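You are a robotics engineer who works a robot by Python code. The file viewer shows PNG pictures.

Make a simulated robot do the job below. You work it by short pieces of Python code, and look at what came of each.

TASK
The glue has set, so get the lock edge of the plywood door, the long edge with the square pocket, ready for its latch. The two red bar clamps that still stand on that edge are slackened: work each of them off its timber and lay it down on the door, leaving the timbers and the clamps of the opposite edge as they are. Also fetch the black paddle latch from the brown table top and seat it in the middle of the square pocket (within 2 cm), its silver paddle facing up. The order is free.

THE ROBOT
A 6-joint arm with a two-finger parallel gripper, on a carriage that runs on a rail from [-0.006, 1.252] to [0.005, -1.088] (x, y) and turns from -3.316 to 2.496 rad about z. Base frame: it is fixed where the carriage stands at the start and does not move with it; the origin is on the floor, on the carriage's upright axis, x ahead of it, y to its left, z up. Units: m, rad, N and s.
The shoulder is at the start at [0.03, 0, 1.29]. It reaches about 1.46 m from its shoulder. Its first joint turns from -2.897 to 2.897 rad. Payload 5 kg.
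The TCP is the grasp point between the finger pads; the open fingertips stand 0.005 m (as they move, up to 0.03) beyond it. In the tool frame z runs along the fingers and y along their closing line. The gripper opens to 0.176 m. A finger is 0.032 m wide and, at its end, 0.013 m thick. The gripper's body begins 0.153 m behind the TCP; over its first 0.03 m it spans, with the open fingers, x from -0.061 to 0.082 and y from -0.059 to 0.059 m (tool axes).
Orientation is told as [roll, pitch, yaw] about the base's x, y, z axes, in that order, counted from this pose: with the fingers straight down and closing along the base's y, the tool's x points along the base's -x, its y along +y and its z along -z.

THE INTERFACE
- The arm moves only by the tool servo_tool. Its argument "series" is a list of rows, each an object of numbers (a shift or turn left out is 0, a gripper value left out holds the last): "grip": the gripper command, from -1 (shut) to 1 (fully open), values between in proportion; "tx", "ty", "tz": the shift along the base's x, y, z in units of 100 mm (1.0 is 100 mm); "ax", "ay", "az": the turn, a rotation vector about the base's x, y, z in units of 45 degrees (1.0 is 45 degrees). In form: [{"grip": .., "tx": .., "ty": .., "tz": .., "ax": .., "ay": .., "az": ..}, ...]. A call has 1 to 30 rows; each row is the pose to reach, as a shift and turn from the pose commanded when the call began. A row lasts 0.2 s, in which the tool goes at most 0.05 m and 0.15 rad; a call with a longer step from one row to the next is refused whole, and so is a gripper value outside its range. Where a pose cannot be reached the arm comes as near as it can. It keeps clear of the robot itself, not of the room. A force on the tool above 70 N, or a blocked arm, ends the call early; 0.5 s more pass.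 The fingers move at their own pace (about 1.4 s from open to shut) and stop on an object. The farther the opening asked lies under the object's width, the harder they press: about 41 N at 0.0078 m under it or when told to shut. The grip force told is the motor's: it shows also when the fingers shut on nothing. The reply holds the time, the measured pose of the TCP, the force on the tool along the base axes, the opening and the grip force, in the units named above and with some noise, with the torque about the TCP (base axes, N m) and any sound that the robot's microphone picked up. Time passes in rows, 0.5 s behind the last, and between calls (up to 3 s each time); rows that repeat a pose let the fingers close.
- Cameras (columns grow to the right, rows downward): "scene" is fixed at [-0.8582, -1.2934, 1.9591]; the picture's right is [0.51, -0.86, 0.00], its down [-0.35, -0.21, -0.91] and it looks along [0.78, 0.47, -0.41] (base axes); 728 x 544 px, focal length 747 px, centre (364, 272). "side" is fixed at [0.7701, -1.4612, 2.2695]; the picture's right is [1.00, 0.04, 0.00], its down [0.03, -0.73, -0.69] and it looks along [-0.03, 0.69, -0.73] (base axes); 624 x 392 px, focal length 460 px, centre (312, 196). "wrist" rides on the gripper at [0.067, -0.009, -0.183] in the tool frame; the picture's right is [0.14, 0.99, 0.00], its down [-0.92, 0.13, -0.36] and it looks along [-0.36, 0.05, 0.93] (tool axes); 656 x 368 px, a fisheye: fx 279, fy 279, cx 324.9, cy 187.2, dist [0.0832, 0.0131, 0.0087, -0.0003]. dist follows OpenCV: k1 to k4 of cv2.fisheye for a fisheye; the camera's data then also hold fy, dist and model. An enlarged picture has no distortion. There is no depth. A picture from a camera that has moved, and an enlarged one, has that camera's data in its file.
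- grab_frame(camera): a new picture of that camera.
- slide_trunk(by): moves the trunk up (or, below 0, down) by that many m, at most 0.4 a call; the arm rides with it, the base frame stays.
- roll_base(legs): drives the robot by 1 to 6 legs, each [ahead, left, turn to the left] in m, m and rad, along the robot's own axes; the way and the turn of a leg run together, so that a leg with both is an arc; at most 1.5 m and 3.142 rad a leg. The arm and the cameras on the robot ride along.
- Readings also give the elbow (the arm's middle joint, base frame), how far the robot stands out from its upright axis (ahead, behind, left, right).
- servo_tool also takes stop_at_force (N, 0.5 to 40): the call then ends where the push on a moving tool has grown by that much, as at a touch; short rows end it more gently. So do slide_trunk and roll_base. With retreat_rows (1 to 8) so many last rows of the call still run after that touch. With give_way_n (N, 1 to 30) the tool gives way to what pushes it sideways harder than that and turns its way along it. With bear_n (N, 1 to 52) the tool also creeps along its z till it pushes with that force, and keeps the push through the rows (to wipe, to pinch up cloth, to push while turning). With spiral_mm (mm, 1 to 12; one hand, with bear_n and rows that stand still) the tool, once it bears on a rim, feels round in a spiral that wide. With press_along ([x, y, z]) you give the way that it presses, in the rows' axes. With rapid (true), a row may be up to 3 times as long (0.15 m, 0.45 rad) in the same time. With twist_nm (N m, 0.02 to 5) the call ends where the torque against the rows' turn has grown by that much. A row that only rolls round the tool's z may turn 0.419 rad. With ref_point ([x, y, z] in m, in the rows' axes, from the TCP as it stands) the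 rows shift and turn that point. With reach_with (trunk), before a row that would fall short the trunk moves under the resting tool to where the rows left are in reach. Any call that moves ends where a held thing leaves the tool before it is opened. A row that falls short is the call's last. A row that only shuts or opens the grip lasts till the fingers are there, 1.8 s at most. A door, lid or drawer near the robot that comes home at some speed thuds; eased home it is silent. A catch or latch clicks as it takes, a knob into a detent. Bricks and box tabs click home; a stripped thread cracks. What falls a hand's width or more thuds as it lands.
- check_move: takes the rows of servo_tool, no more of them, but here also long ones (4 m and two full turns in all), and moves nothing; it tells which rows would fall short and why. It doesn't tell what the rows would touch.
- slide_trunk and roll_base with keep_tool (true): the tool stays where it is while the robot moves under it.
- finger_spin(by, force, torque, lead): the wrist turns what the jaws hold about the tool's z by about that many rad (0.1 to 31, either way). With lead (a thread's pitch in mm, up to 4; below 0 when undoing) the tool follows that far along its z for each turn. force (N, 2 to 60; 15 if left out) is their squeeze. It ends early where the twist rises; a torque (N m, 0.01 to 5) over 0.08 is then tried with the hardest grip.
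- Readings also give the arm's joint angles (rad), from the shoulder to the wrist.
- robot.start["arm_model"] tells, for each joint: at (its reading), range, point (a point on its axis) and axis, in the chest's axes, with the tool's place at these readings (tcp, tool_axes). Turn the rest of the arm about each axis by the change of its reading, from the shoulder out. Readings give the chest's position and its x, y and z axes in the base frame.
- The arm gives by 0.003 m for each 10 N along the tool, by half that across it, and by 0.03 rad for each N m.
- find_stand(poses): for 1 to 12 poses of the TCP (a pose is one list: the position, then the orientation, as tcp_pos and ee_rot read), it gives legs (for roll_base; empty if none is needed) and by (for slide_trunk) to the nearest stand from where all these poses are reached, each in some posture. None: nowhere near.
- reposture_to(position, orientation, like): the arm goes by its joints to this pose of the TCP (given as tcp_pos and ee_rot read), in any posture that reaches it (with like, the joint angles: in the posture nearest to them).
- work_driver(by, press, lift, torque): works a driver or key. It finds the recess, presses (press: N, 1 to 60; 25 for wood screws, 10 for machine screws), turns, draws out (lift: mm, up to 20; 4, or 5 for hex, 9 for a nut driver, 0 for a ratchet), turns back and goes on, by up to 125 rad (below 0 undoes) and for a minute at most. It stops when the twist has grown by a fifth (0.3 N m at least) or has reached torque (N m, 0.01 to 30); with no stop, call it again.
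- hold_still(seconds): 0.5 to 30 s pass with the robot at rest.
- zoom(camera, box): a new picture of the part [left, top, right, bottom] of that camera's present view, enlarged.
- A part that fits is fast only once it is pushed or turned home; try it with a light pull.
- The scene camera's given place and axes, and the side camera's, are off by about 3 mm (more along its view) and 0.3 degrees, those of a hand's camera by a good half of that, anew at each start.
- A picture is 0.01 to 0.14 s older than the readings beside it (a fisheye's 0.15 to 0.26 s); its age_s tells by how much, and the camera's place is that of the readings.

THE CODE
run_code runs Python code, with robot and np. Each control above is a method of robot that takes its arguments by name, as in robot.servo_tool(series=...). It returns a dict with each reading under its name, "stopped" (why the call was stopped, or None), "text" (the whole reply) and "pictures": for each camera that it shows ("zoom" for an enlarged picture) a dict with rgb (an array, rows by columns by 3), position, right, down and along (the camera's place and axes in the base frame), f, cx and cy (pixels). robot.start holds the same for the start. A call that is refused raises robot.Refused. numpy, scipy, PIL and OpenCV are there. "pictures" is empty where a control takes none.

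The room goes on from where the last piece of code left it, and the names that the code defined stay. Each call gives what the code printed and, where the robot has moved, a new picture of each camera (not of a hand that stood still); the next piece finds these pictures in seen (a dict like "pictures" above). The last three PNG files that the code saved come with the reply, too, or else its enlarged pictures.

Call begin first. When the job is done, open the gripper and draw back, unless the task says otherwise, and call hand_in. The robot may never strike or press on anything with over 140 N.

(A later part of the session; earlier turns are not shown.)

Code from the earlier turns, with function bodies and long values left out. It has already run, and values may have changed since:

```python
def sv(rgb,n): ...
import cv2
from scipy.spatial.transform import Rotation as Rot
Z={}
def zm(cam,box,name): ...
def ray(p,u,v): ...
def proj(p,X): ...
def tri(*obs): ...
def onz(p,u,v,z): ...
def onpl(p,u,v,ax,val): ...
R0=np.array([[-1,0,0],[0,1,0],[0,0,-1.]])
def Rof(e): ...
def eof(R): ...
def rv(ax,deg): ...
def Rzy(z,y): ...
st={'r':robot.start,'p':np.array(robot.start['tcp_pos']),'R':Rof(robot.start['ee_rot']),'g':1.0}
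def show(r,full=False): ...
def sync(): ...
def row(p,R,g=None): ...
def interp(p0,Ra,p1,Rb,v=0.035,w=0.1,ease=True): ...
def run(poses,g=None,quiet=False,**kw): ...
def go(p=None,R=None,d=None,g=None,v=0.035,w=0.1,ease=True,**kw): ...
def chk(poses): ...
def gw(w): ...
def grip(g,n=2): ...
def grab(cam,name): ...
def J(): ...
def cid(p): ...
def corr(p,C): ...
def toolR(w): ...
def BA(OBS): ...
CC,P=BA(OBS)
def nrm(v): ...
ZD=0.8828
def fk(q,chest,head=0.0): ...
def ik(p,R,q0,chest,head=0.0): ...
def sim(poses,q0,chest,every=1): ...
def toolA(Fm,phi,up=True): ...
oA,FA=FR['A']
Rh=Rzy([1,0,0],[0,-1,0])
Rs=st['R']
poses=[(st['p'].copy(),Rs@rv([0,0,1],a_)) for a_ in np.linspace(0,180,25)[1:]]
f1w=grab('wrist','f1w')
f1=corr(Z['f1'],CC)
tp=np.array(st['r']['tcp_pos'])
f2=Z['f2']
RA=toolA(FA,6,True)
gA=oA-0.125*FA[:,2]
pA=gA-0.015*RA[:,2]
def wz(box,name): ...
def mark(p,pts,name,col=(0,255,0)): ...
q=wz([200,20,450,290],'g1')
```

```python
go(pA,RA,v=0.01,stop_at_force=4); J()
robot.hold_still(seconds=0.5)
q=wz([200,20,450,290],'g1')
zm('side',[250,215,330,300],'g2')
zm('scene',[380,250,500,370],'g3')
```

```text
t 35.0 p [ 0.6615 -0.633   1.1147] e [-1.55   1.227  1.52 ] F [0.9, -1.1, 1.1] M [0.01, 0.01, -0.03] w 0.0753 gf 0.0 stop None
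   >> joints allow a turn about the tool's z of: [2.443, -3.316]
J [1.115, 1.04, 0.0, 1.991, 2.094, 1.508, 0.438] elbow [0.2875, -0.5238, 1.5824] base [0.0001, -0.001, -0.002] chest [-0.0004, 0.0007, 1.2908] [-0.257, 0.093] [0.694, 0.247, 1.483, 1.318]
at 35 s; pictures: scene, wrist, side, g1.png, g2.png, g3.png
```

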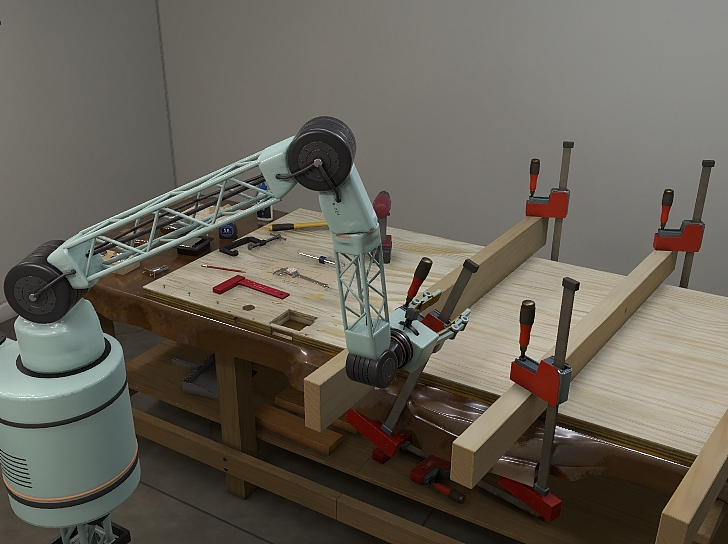

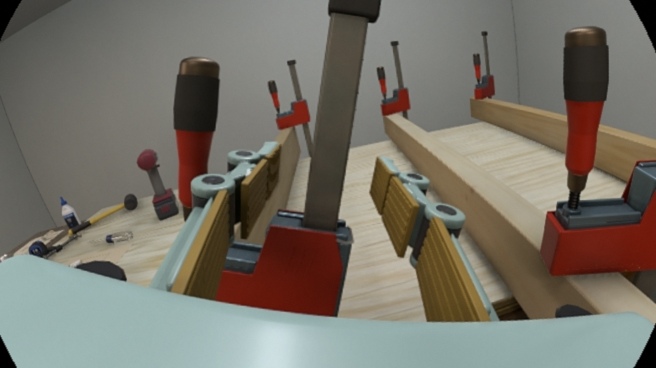

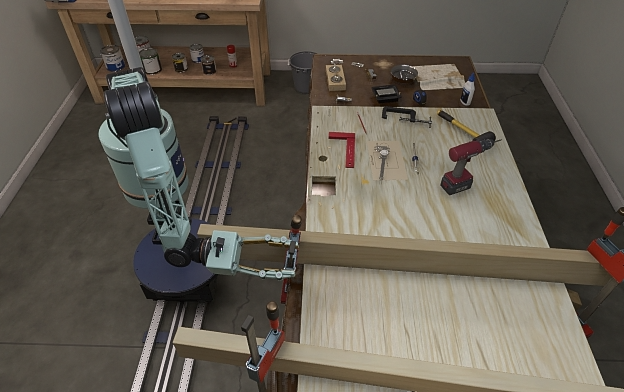

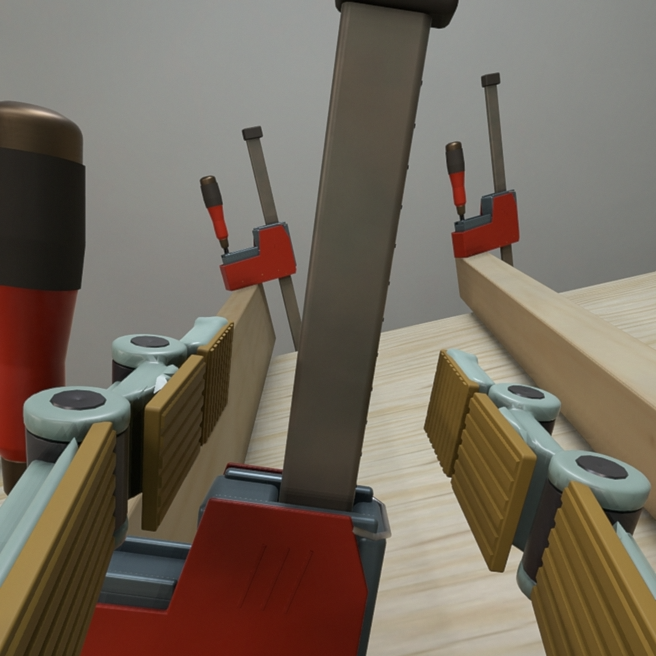

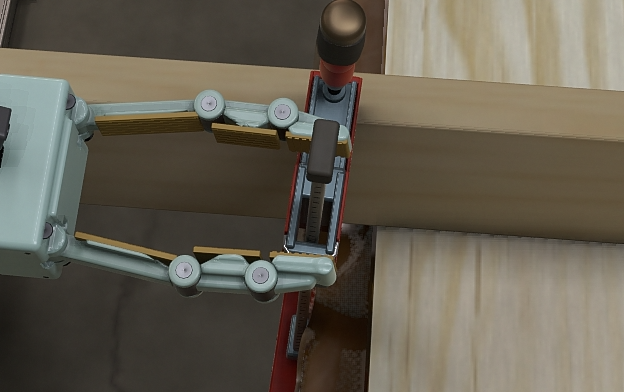

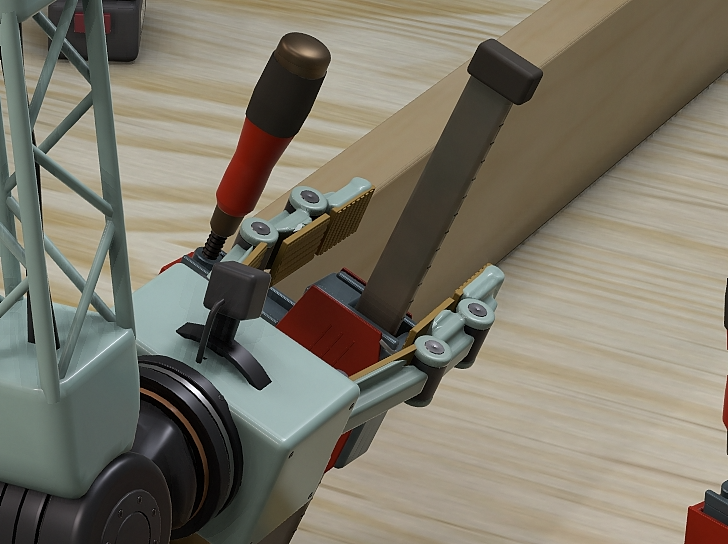

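```python
grip(gw(0.04)); grip(gw(0.03)); grip(-1,3)
show(robot.hold_still(seconds=0.5))
q=wz([200,20,450,290],'g1')
zm('side',[250,215,330,300],'g2')
zm('scene',[380,250,500,370],'g3')
```

```text
t 36.4 p [ 0.6625 -0.6321  1.1147] e [-1.548  1.227  1.52 ] F [-1.0, 0.4, 0.2] M [0.0, 0.0, 0.02] w 0.0401 gf 0.1 stop None
   >> mean force: [-0.16, -0.04, 0.45]
   >> joints allow a turn about the tool's z of: [2.443, -3.316]
t 37.4 p [ 0.6625 -0.6321  1.1147] e [-1.548  1.227  1.52 ] F [0.0, 0.1, -1.2] M [0.02, -0.03, -0.05] w 0.0305 gf 0.0 stop None
   >> mean force: [-0.08, -0.01, 0.22]
   >> joints allow a turn about the tool's z of: [2.443, -3.316]
t 38.6 p [ 0.6603 -0.6341  1.1155] e [-1.544  1.225  1.519] F [-1.8, -1.3, -0.3] M [-0.09, -0.15, -0.06] w 0.0263 gf 41.1 stop None
   >> mean force: [-1.03, -0.44, 0.24]
   >> joints allow a turn about the tool's z of: [2.443, -3.316]
t 39.1 p [ 0.6603 -0.634   1.1155] e [-1.544  1.225  1.519] F [-0.6, -1.5, 0.9] M [0.05, 0.16, 0.03] w 0.0263 gf 40.9 stop None
   >> mean force: [-1.9, -1.57, 0.89]
at 39 s; pictures: scene, wrist, side, g1.png, g2.png, g3.png
```

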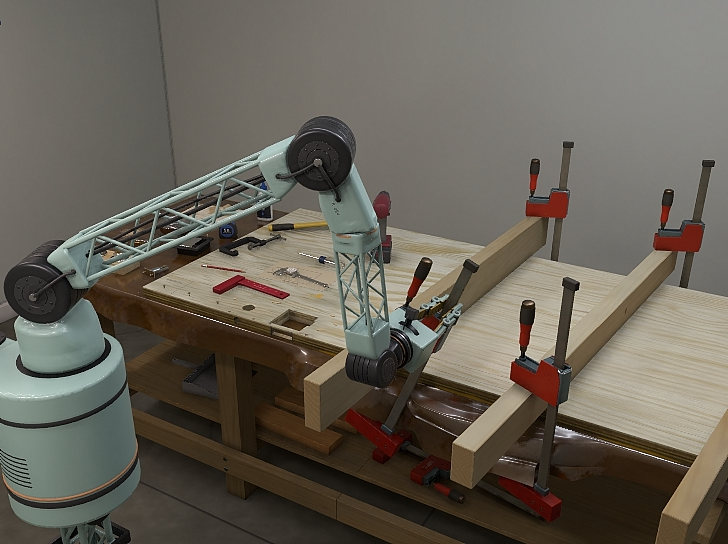

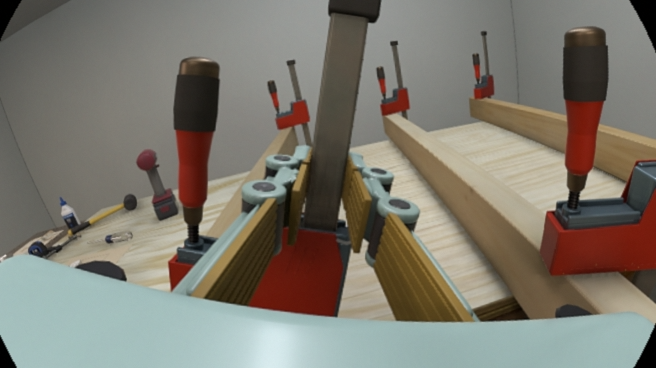

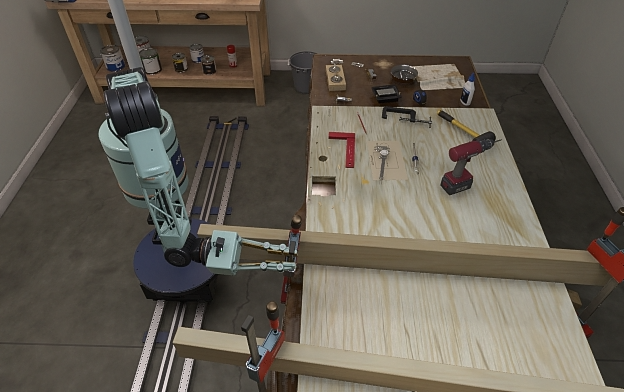

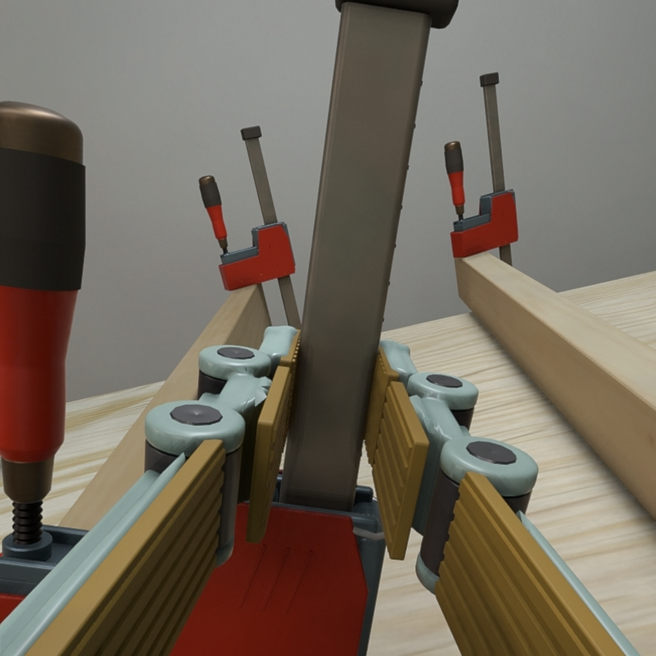

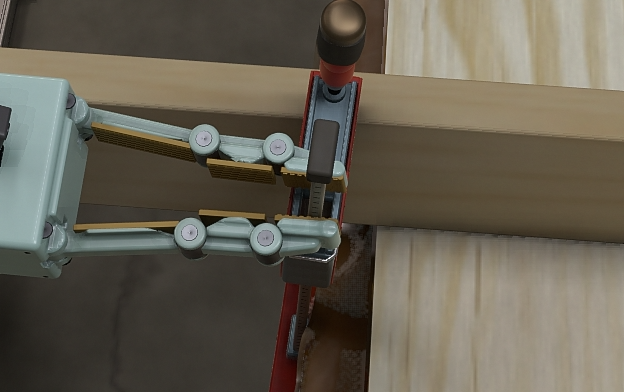

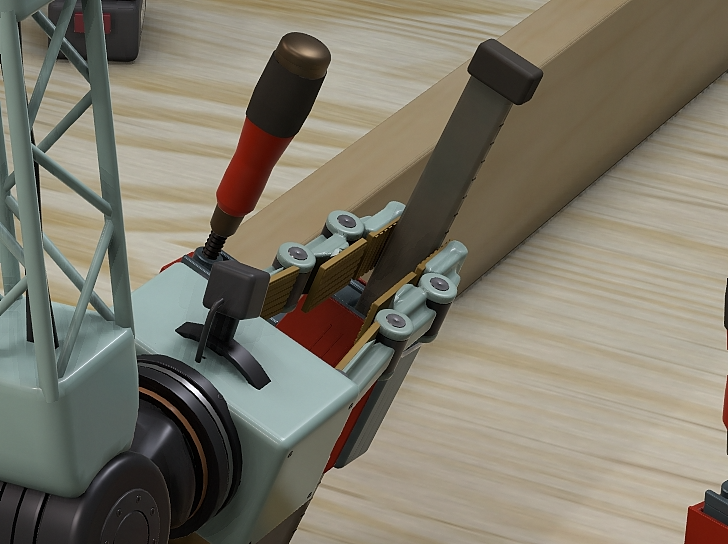

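```python
# clamp pose relative to the commanded tool
HA=(st['R'].T@(oA-st['p']), st['R'].T@FA)
def cl(H,loc,p=None,R=None):
    p=st['p'] if p is None else p; R=st['R'] if R is None else R
    return p+R@(H[0]+H[1]@np.array(loc,float))
def arc(c,axis,deg,n,shift=(0,0,0)):
    out=[]
    for t in np.arange(1,n+1)/n:
        Rm=rv(axis,deg*t); out.append((c+Rm@(st['p']-c)+np.array(shift)*t,Rm@st['R']))
    return out
def ft(s=0.5):
    r=robot.hold_still(seconds=s); st['r']=r
    print('p',np.array(r['tcp_pos']),'dp',np.array(r['tcp_pos'])-st['p'],'dR',Rot.from_matrix(Rof(r['ee_rot'])@st['R'].T).as_rotvec(),'F',r.get('mean force'),'M',r['moment'],'w',r['width']); return r
cA=cl(HA,[0,0.107,-0.261]); print(cA)
for i in range(2):
    r=run(arc(cA,FA[:,0],-5,5,(0,0,0.0005)),quiet=True,stop_at_force=20); ft()
    if r['stopped']: break
zm('scene',[300,230,560,500],'g3')
```

```text
[ 0.6705 -0.4874  1.0241]
p [ 0.6635 -0.6242  1.127 ] dp [ 0.0019  0.0012 -0.0006] dR [ 0.0045  0.0092 -0.0079] F [0.36, 1.03, -7.16] M [0.15, 0.33, -0.23] w 0.0263
p [ 0.6657 -0.6142  1.1381] dp [ 0.0024  0.0018 -0.0016] dR [ 0.0021  0.0075 -0.0069] F [-0.13, 1.15, -8.17] M [0.09, 0.12, -0.21] w 0.0263
at 43 s; pictures: scene, wrist, side, g3.png
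```

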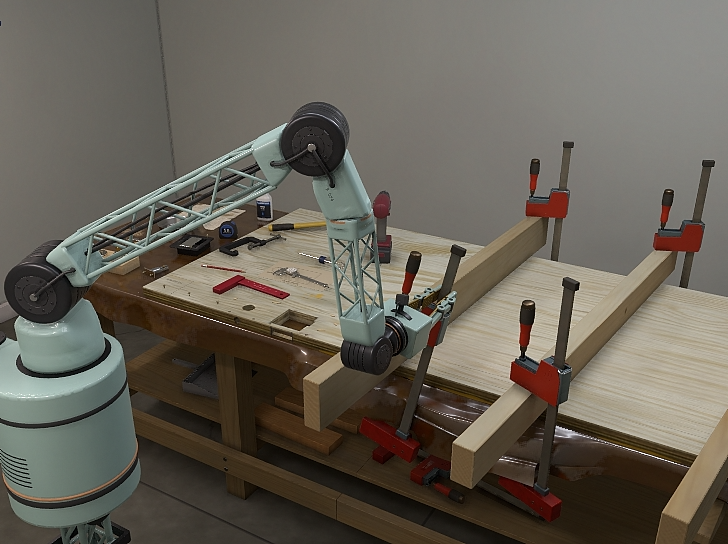

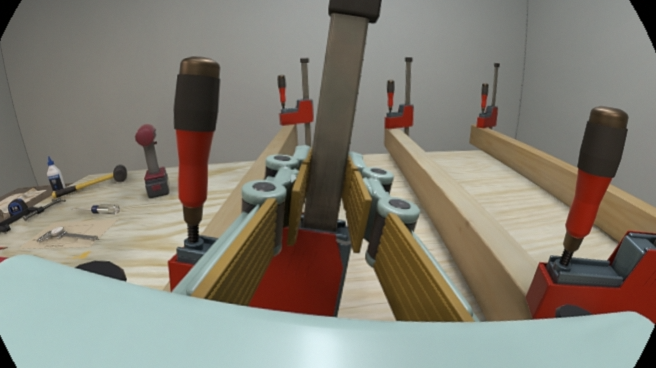

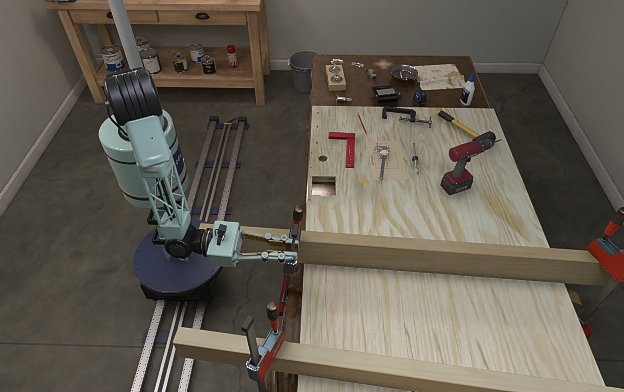

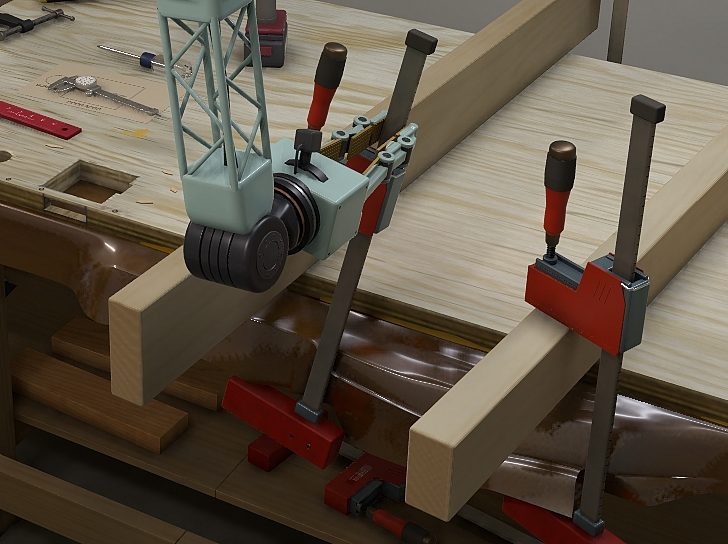

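```python
cA=cl(HA,[0,0.107,-0.261])
r=run(arc(cA,FA[:,0],-10,8,(0,0,0.001)),quiet=True,stop_at_force=20); ft()
r=go(d=[0,0,0.010],v=0.003,quiet=True); ft()
print(st['R']@HA[1], cl(HA,[0,0.12,-0.261]))
zm('scene',[300,220,560,500],'g3')
```

```text
p [ 0.6684 -0.5929  1.1597] dp [ 0.002   0.0015 -0.0015] dR [ 0.0065  0.0114 -0.0124] F [0.48, -0.03, -12.78] M [0.25, 0.27, -0.23] w 0.0263
p [ 0.6678 -0.5945  1.1674] dp [ 0.0014 -0.0001 -0.0038] dR [-0.0182  0.0125 -0.0041] F [-1.49, 0.1, -21.49] M [-0.72, 0.33, -0.01] w 0.0268
[[ 0.9932  0.0382  0.1101]
 [-0.0379  0.9993 -0.0053]
 [-0.1102  0.0011  0.9939]] [ 0.671  -0.4744  1.0361]
at 48 s; pictures: scene, wrist, side, g3.png
```

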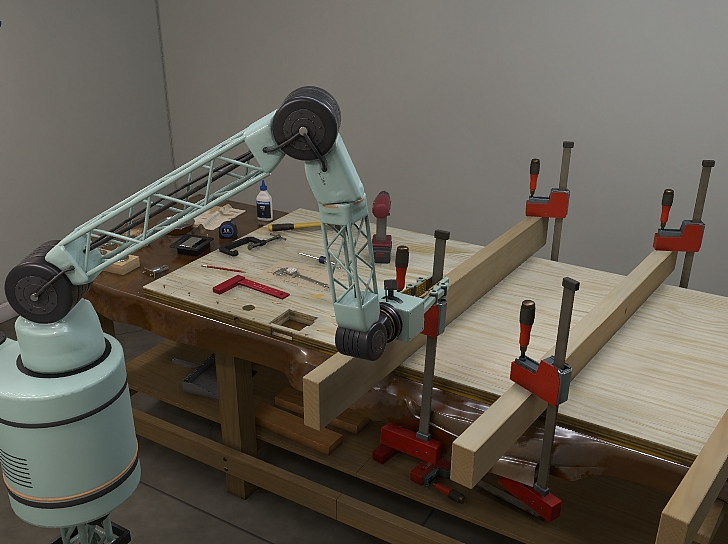

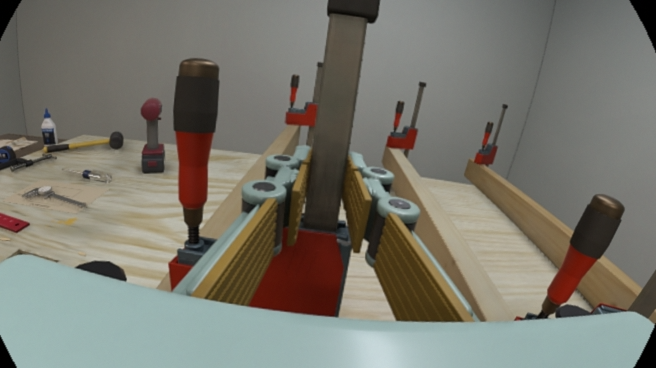

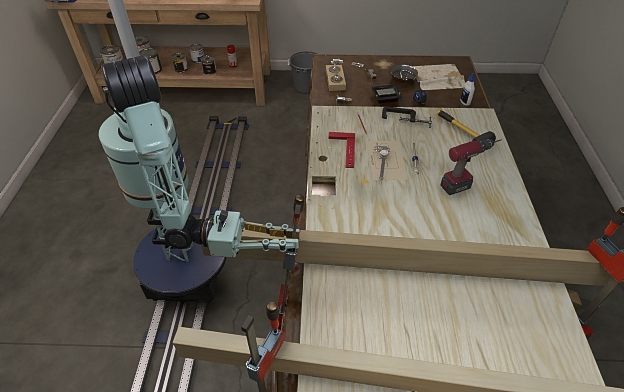

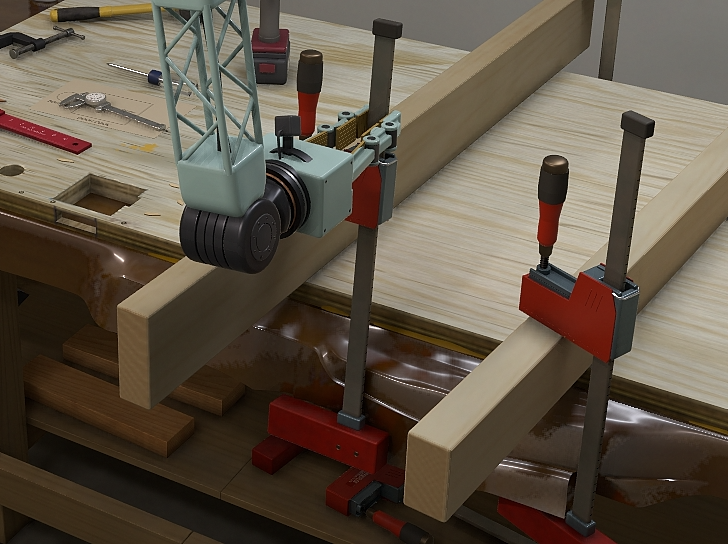

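```python
Ft=rv([1,0,0],-3)@np.eye(3)
Rt=Ft@HA[1].T
go(st['p']+[-0.025,-0.02,0.003],v=0.005,quiet=True); ft()
go([0.585,-0.675,1.19],Rt,v=0.008,w=0.015,quiet=True); ft(1.0); J()
print([cl(HA,l) for l in ([0,0.125,-0.612],[0,-0.05,-0.612],[0,0.125,-0.261])])
zm('scene',[300,200,560,520],'g3')
```

```text
p [ 0.644  -0.6144  1.175 ] dp [0.0026 0.     0.0008] dR [-0.0211  0.0076 -0.0011] F [-0.52, 0.19, -21.26] M [-0.48, 0.59, -0.21] w 0.0268
p [ 0.5861 -0.674   1.1902] dp [0.0011 0.001  0.0002] dR [-0.0017  0.0012  0.0007] F [-0.44, 0.24, -20.99] M [-0.39, 0.41, -0.02] w 0.0261
J [1.25, 0.993, 0.0, 1.937, 1.902, 1.607, 0.145] elbow [0.211, -0.5423, 1.6055] base [0.0001, -0.001, -0.002] chest [0.0012, -0.0012, 1.2901] [-0.257, 0.093] [0.617, 0.247, 1.483, 1.318]
[array([ 0.5999, -0.5756,  0.6987]), array([ 0.5999, -0.7503,  0.7078]), array([ 0.5999, -0.5572,  1.0492])]
at 55 s; pictures: scene, wrist, side, g3.png
```

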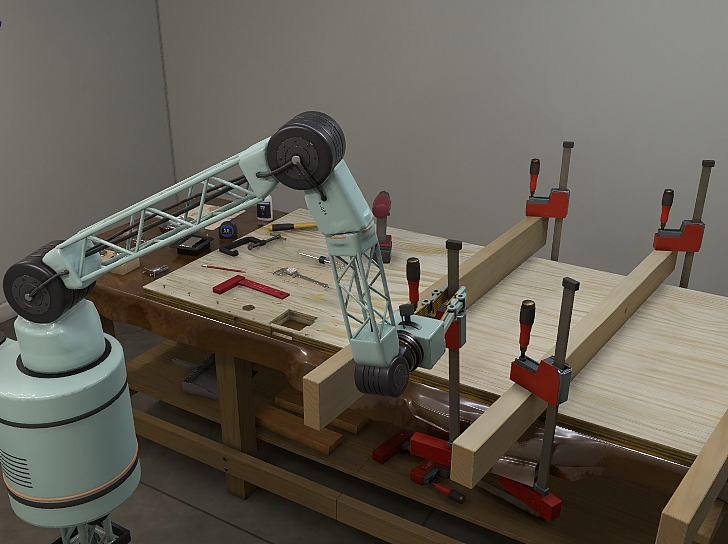

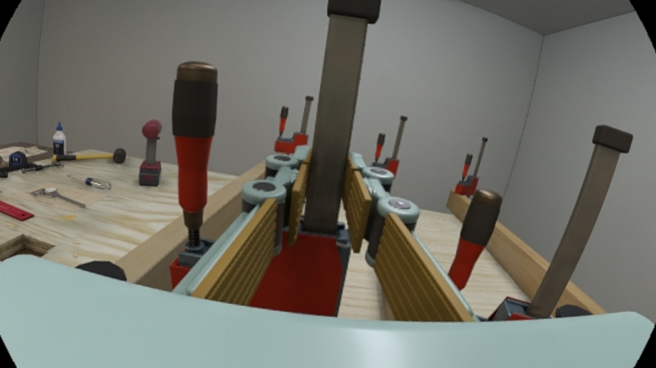

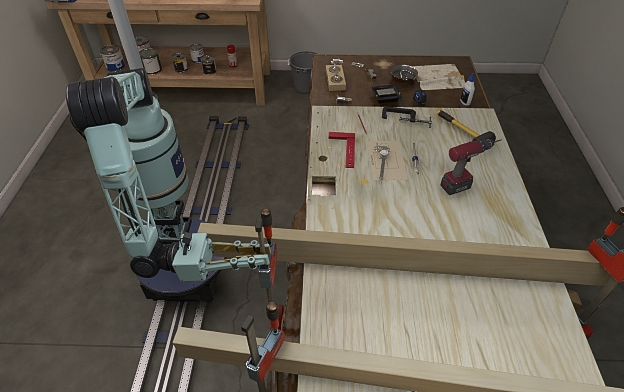

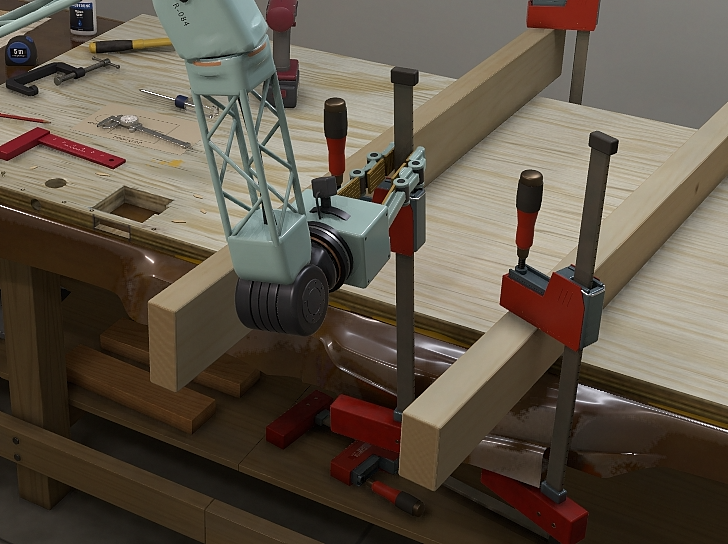

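```python
go([0.585,-0.685,1.43],v=0.02,quiet=True); ft(1.0); J()
q1=corr(zm('scene',[380,140,540,420],'g1'),CC)
q2=corr(zm('side',[220,130,320,300],'g2'),CC)
L=[[0,0,0],[0,0.108,-0.055],[-0.016,0.121,-0.261],[-0.016,-0.016,-0.261],[0,0,-0.555],[-0.016,-0.049,-0.612],[-0.016,0.119,-0.612],[-0.016,0.119,-0.562]]
def meas(): 
    r=st['r']; return np.array(r['tcp_pos']),Rof(r['ee_rot'])
mark(q1,[cl(HA,l,*meas()) for l in L],'g1'); mark(q2,[cl(HA,l,*meas()) for l in L],'g2')
```

```text
p [ 0.5867 -0.6848  1.4299] dp [ 0.0017  0.0002 -0.0001] dR [ 0.0063 -0.0005  0.0042] F [0.48, 0.06, -21.24] M [0.05, 0.82, 0.14] w 0.0261
J [1.255, 0.668, 0.0, 1.92, 1.887, 1.503, 0.478] elbow [0.1645, -0.4172, 1.7735] base [0.0001, -0.0011, -0.002] chest [0.0013, -0.0013, 1.2901] [-0.257, 0.093] [0.618, 0.247, 1.483, 1.318]
at 60 s; pictures: scene, wrist, side, g1.png, g2.png
```

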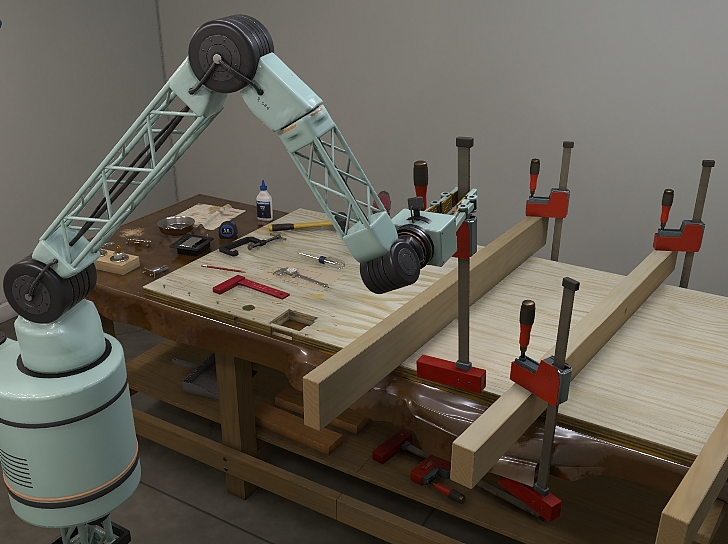

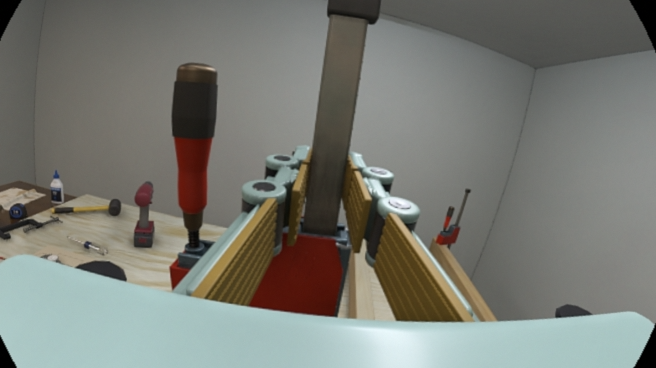

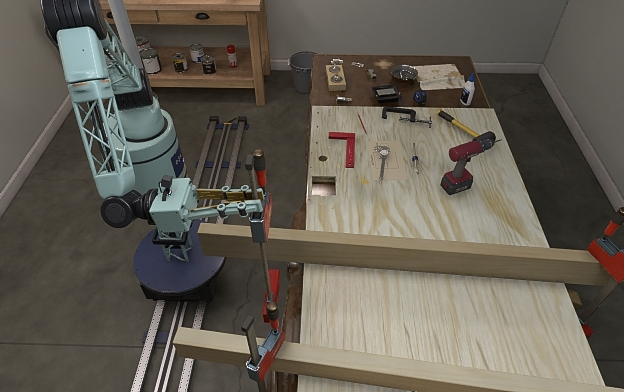

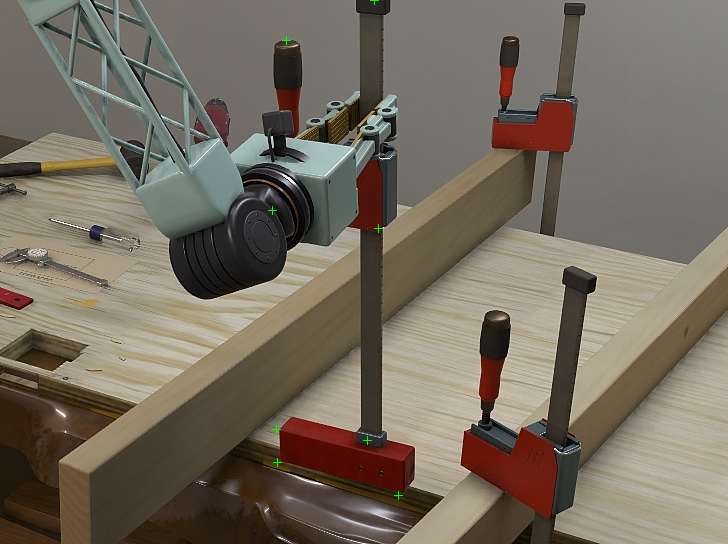

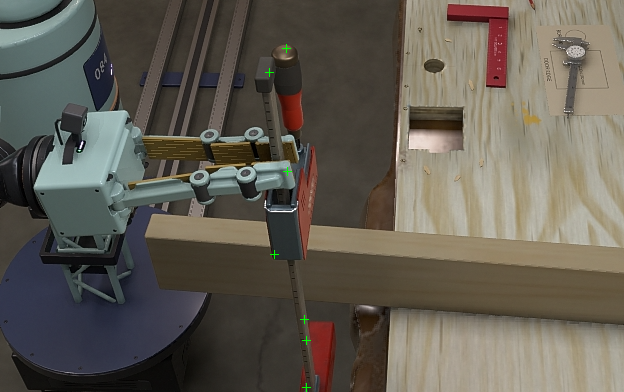

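```python
for i in range(5): ft(0.5)
q1=corr(zm('scene',[400,330,510,410],'g1'),CC)
q2=corr(zm('side',[245,250,305,330],'g2'),CC)
mark(q1,[cl(HA,l,*meas()) for l in L],'g1'); mark(q2,[cl(HA,l,*meas()) for l in L],'g2')
q3=wz([200,0,450,290],'g3'); mark(q3,[cl(HA,l,*meas()) for l in L+[[-0.0157,0.038,-0.1671]]],'g3')
```

```text
p [ 0.5872 -0.6851  1.4298] dp [ 0.0022 -0.0001 -0.0002] dR [ 0.0011 -0.0167  0.0023] F [0.09, -0.2, -20.67] M [0.11, 0.51, 0.21] w 0.0261
p [ 0.5876 -0.6854  1.4309] dp [ 0.0026 -0.0004  0.0009] dR [-0.0103 -0.0248 -0.003 ] F [-0.13, 0.21, -20.93] M [-0.1, -0.05, 0.16] w 0.0261
p [ 0.5863 -0.6857  1.432 ] dp [ 0.0013 -0.0007  0.002 ] dR [-0.0213 -0.0177 -0.0058] F [-0.26, 0.17, -21.09] M [-0.55, -0.36, -0.05] w 0.0261
p [ 0.5848 -0.685   1.4312] dp [-0.0002  0.      0.0012] dR [-0.0216 -0.002  -0.0072] F [0.06, -0.25, -21.46] M [-0.79, -0.01, -0.13] w 0.0261
p [ 0.5843 -0.6846  1.4309] dp [-0.0007  0.0004  0.0009] dR [-0.0125  0.0075 -0.004 ] F [0.03, 0.36, -21.27] M [-0.78, 0.52, -0.21] w 0.0261
at 62 s; pictures: scene, wrist, side, g1.png, g2.png, g3.png
```

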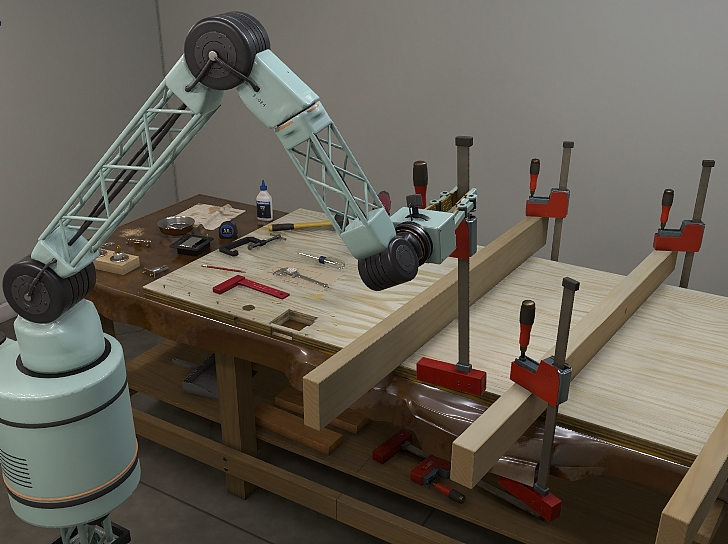

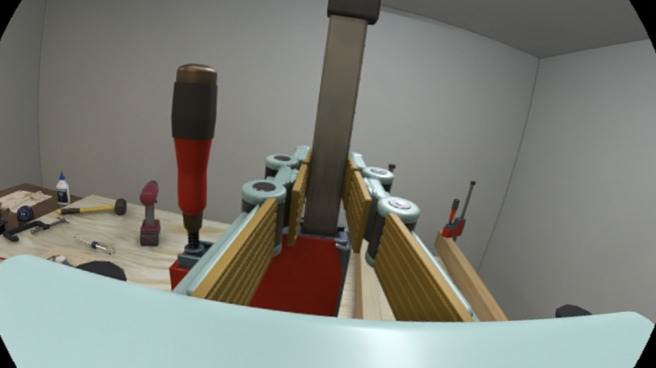

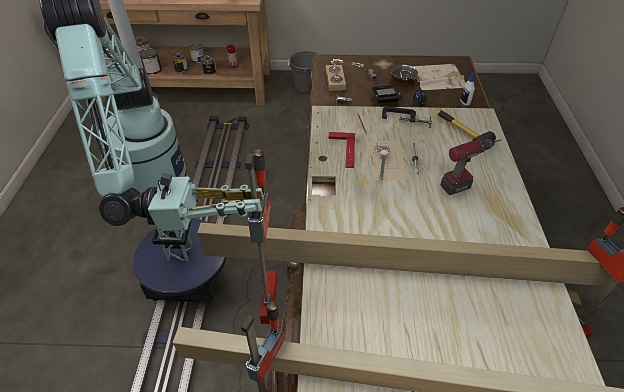

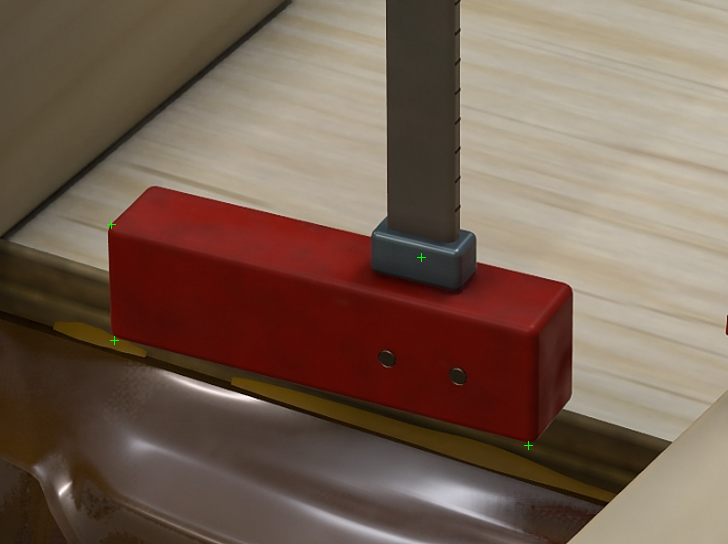

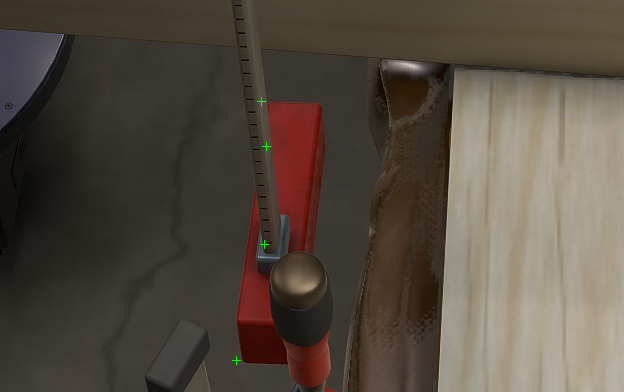

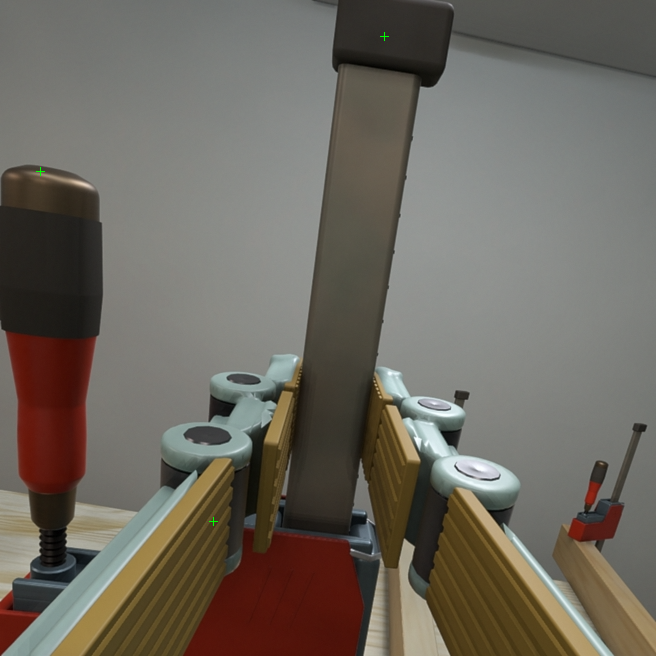

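```python
Rt=np.eye(3)@HA[1].T
def pose_for(H,loc,X,Fm):
    R=Fm@H[1].T; return np.array(X)-R@(H[0]+H[1]@np.array(loc,float)),R
def smooth(p1,R1,n):
    p0,Ra=st['p'],st['R']; dr=Rot.from_matrix(R1@Ra.T).as_rotvec(); out=[]
    for t in np.arange(1,n+1)/n:
        s=10*t**3-15*t**4+6*t**5; out.append((p0+(np.array(p1)-p0)*s,Rot.from_rotvec(dr*s).as_matrix()@Ra))
    return out
p_,R_=pose_for(HA,[0.016,0,-0.612],[0.765,-0.72,ZD+0.045],rv([1,0,0],-1))
run(smooth(p_,R_,22),quiet=True); ft(1.0); J()
run(smooth(st['p']+[0,0,-0.025],st['R'],8),quiet=True); ft()
r=go(d=[0,0,-0.03],v=0.002,ease=False,stop_at_force=7); ft()
print(cl(HA,[0.016,0,-0.612],*meas()),cl(HA,[0.016,0.12,-0.612],*meas()))
zm('scene',[400,200,600,420],'g1')
```

```text
p [ 0.7371 -0.7108  1.4108] dp [ 0.003   0.0007 -0.0024] dR [ 0.0013 -0.016   0.0029] F [0.04, 0.04, -20.66] M [-0.18, 0.19, 0.06] w 0.0269
J [1.086, 0.775, 0.0, 1.728, 2.035, 1.391, 0.552] elbow [0.2565, -0.4282, 1.7247] base [0.0001, -0.0011, -0.002] chest [0.0012, -0.0006, 1.2913] [-0.257, 0.093] [0.767, 0.247, 1.483, 1.318]
p [ 0.7373 -0.7103  1.3876] dp [ 0.0032  0.0012 -0.0006] dR [ 0.0062 -0.0035  0.005 ] F [0.02, -0.35, -20.85] M [-0.23, 0.28, 0.03] w 0.0269
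t 73.0 p [ 0.7367 -0.7109  1.3751] e [ 3.012  1.465 -0.134] F [-0.3, -1.2, -17.8] M [-0.64, 0.09, -0.09] w 0.0269 gf 40.5 stop stopped in row 10: the force on the tool changed by as much as was asked; the commanded pose now lies on the row's line, as far along as the tool got
   >> joints allow a turn about the tool's z of: [2.443, -3.491]
   >> stopped in row 10: the force on the tool changed by as much as was asked; the commanded pose now lies on the row's line, as far along as the tool got
p [ 0.7365 -0.7108  1.3748] dp [-0.0002  0.0001 -0.0003] dR [0.0031 0.0057 0.0001] F [0.49, -0.05, -19.55] M [-0.53, 0.19, -0.02] w 0.0269
[ 0.7647 -0.7161  0.8892] [ 0.7653 -0.5961  0.888 ]
at 73 s; pictures: scene, wrist, side, g1.png
```

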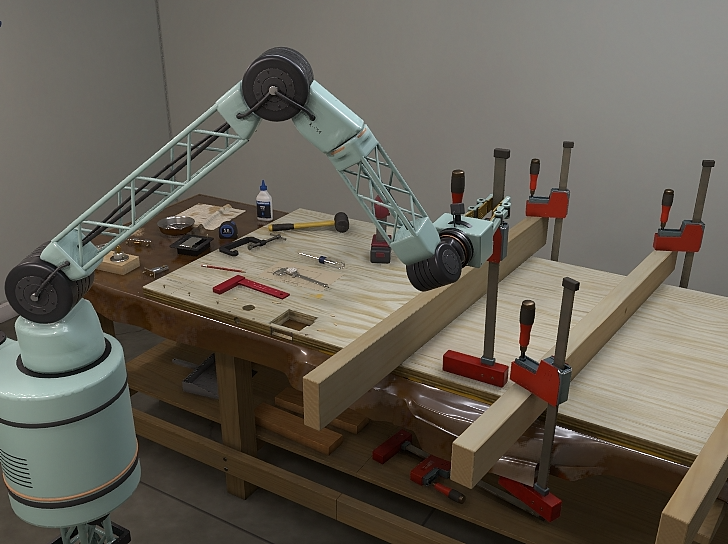

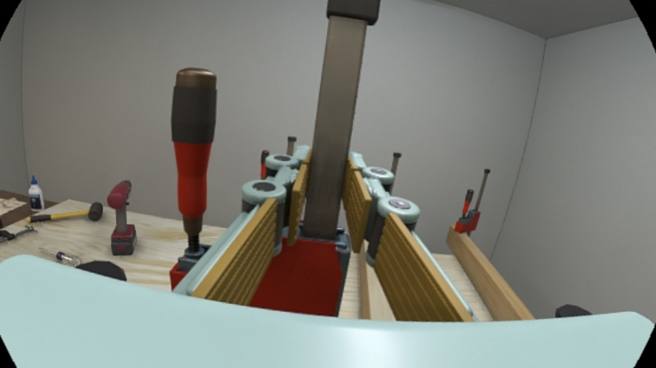

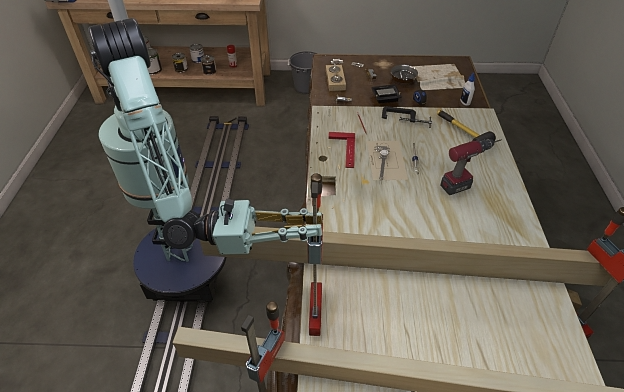

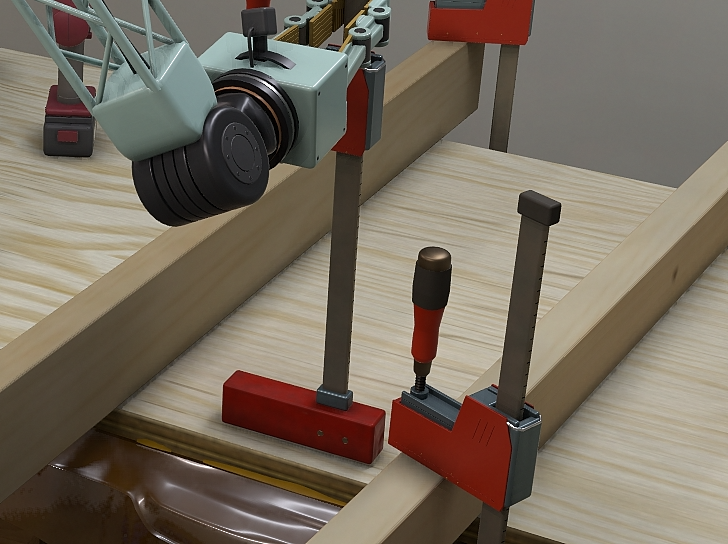

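```python
HA=(HA[0]+HA[1]@np.array([0,0,-0.005]),HA[1])
go(d=[0,0,-0.002],v=0.001,ease=False,quiet=True); ft()
pv=cl(HA,[0.016,0,-0.612]); print(pv)
pv=np.array([pv[0],pv[1],ZD])
def sarc(c,axis,deg,n,shift=(0,0,0),tooldeg=None):
    out=[]
    for t in np.arange(1,n+1)/n:
        s=3*t*t-2*t**3
        Rm=rv(axis,deg*s)
        if tooldeg is None: out.append((c+Rm@(st['p']-c)+np.array(shift)*s,Rm@st['R']))
        else:
            g=st['p']+0.015*st['R'][:,2]; Rn=rv(axis,tooldeg*s)@st['R']
            out.append((c+Rm@(g-c)+np.array(shift)*s-0.015*Rn[:,2],Rn))
    return out
for i in range(3):
    r=run(sarc(pv,[0,1,0],10,9),quiet=True); ft()
    if r['stopped']: break
J()
zm('scene',[400,200,640,440],'g1')
```

```text
p [ 0.7357 -0.7107  1.3749] dp [-0.001   0.0002  0.0018] dR [-0.0006  0.0051  0.0059] F [-0.01, -1.4, -11.79] M [-0.18, 0.61, 0.09] w 0.0264
[ 0.7677 -0.7178  0.8827]
p [ 0.8202 -0.7112  1.3728] dp [-0.0021 -0.0003  0.0018] dR [0.0005 0.0029 0.0067] F [-0.3, -3.26, -6.0] M [-0.5, 0.4, 0.2] w 0.0264
p [ 0.9045 -0.7112  1.3571] dp [-0.0018 -0.0003  0.003 ] dR [0.0061 0.0005 0.0188] F [0.66, -2.9, -4.34] M [-0.27, 0.19, 0.26] w 0.0264
p [ 0.9844 -0.7087  1.3269] dp [-0.0016  0.0022  0.004 ] dR [ 0.008  -0.0029  0.0206] F [3.16, -3.75, -1.89] M [-0.02, -0.09, 0.32] w 0.0264
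J [0.834, 0.901, 0.0, 1.196, 1.503, 0.764, 1.223] elbow [0.3906, -0.3976, 1.6558] base [0.0001, -0.001, -0.002] chest [0.0004, -0.0018, 1.2901] [-0.257, 0.093] [1.018, 0.247, 1.483, 1.318]
at 83 s; pictures: scene, wrist, side, g1.png
```

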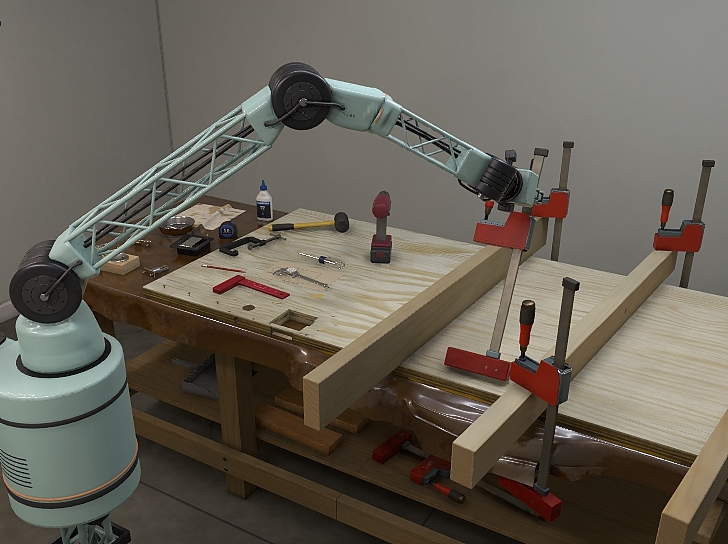

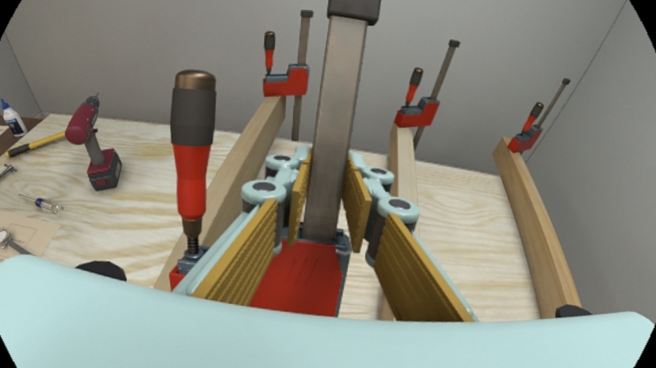

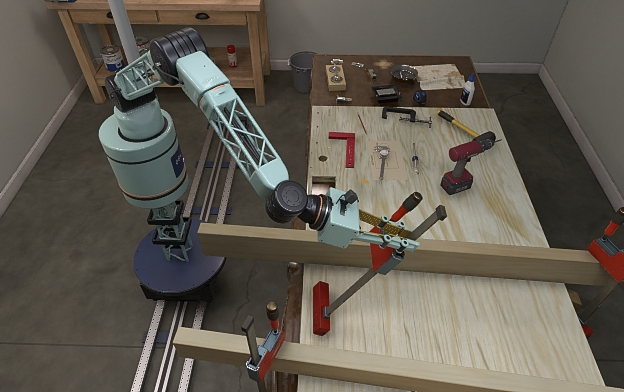

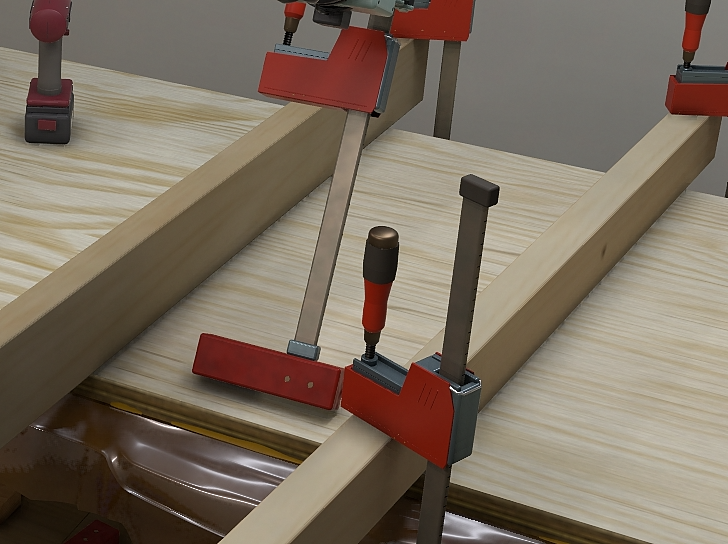

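```python
go(d=[0,-0.002,0.001],v=0.001,ease=False,quiet=True)
pb,Rb=meas()
r=robot.roll_base(legs=[[0,-0.42,0]],keep_tool=True); show(r); J(); ft()
```

```text
t 92.5 p [ 0.9858 -0.7194  1.3258] e [-0.004  1.158 -3.138] F [1.6, -1.2, -3.5] M [0.14, 0.28, -0.18] w 0.0264 gf 40.8 stop None
J [0.426, 0.579, 0.0, 1.922, 2.412, 0.611, 0.452] elbow [0.3926, -0.5898, 1.8081] base [0.0037, -0.4242, -0.004] chest [0.0018, -0.4268, 1.2899] [-0.257, 0.093] [1.016, 0.247, 1.91, 0.891]
p [ 0.9855 -0.7192  1.3261] dp [-0.0005 -0.0063  0.0022] dR [ 0.0213 -0.0039  0.0056] F [2.01, -0.78, -5.81] M [-0.41, 0.4, 0.01] w 0.0264
at 93 s; pictures: scene, wrist, side
```

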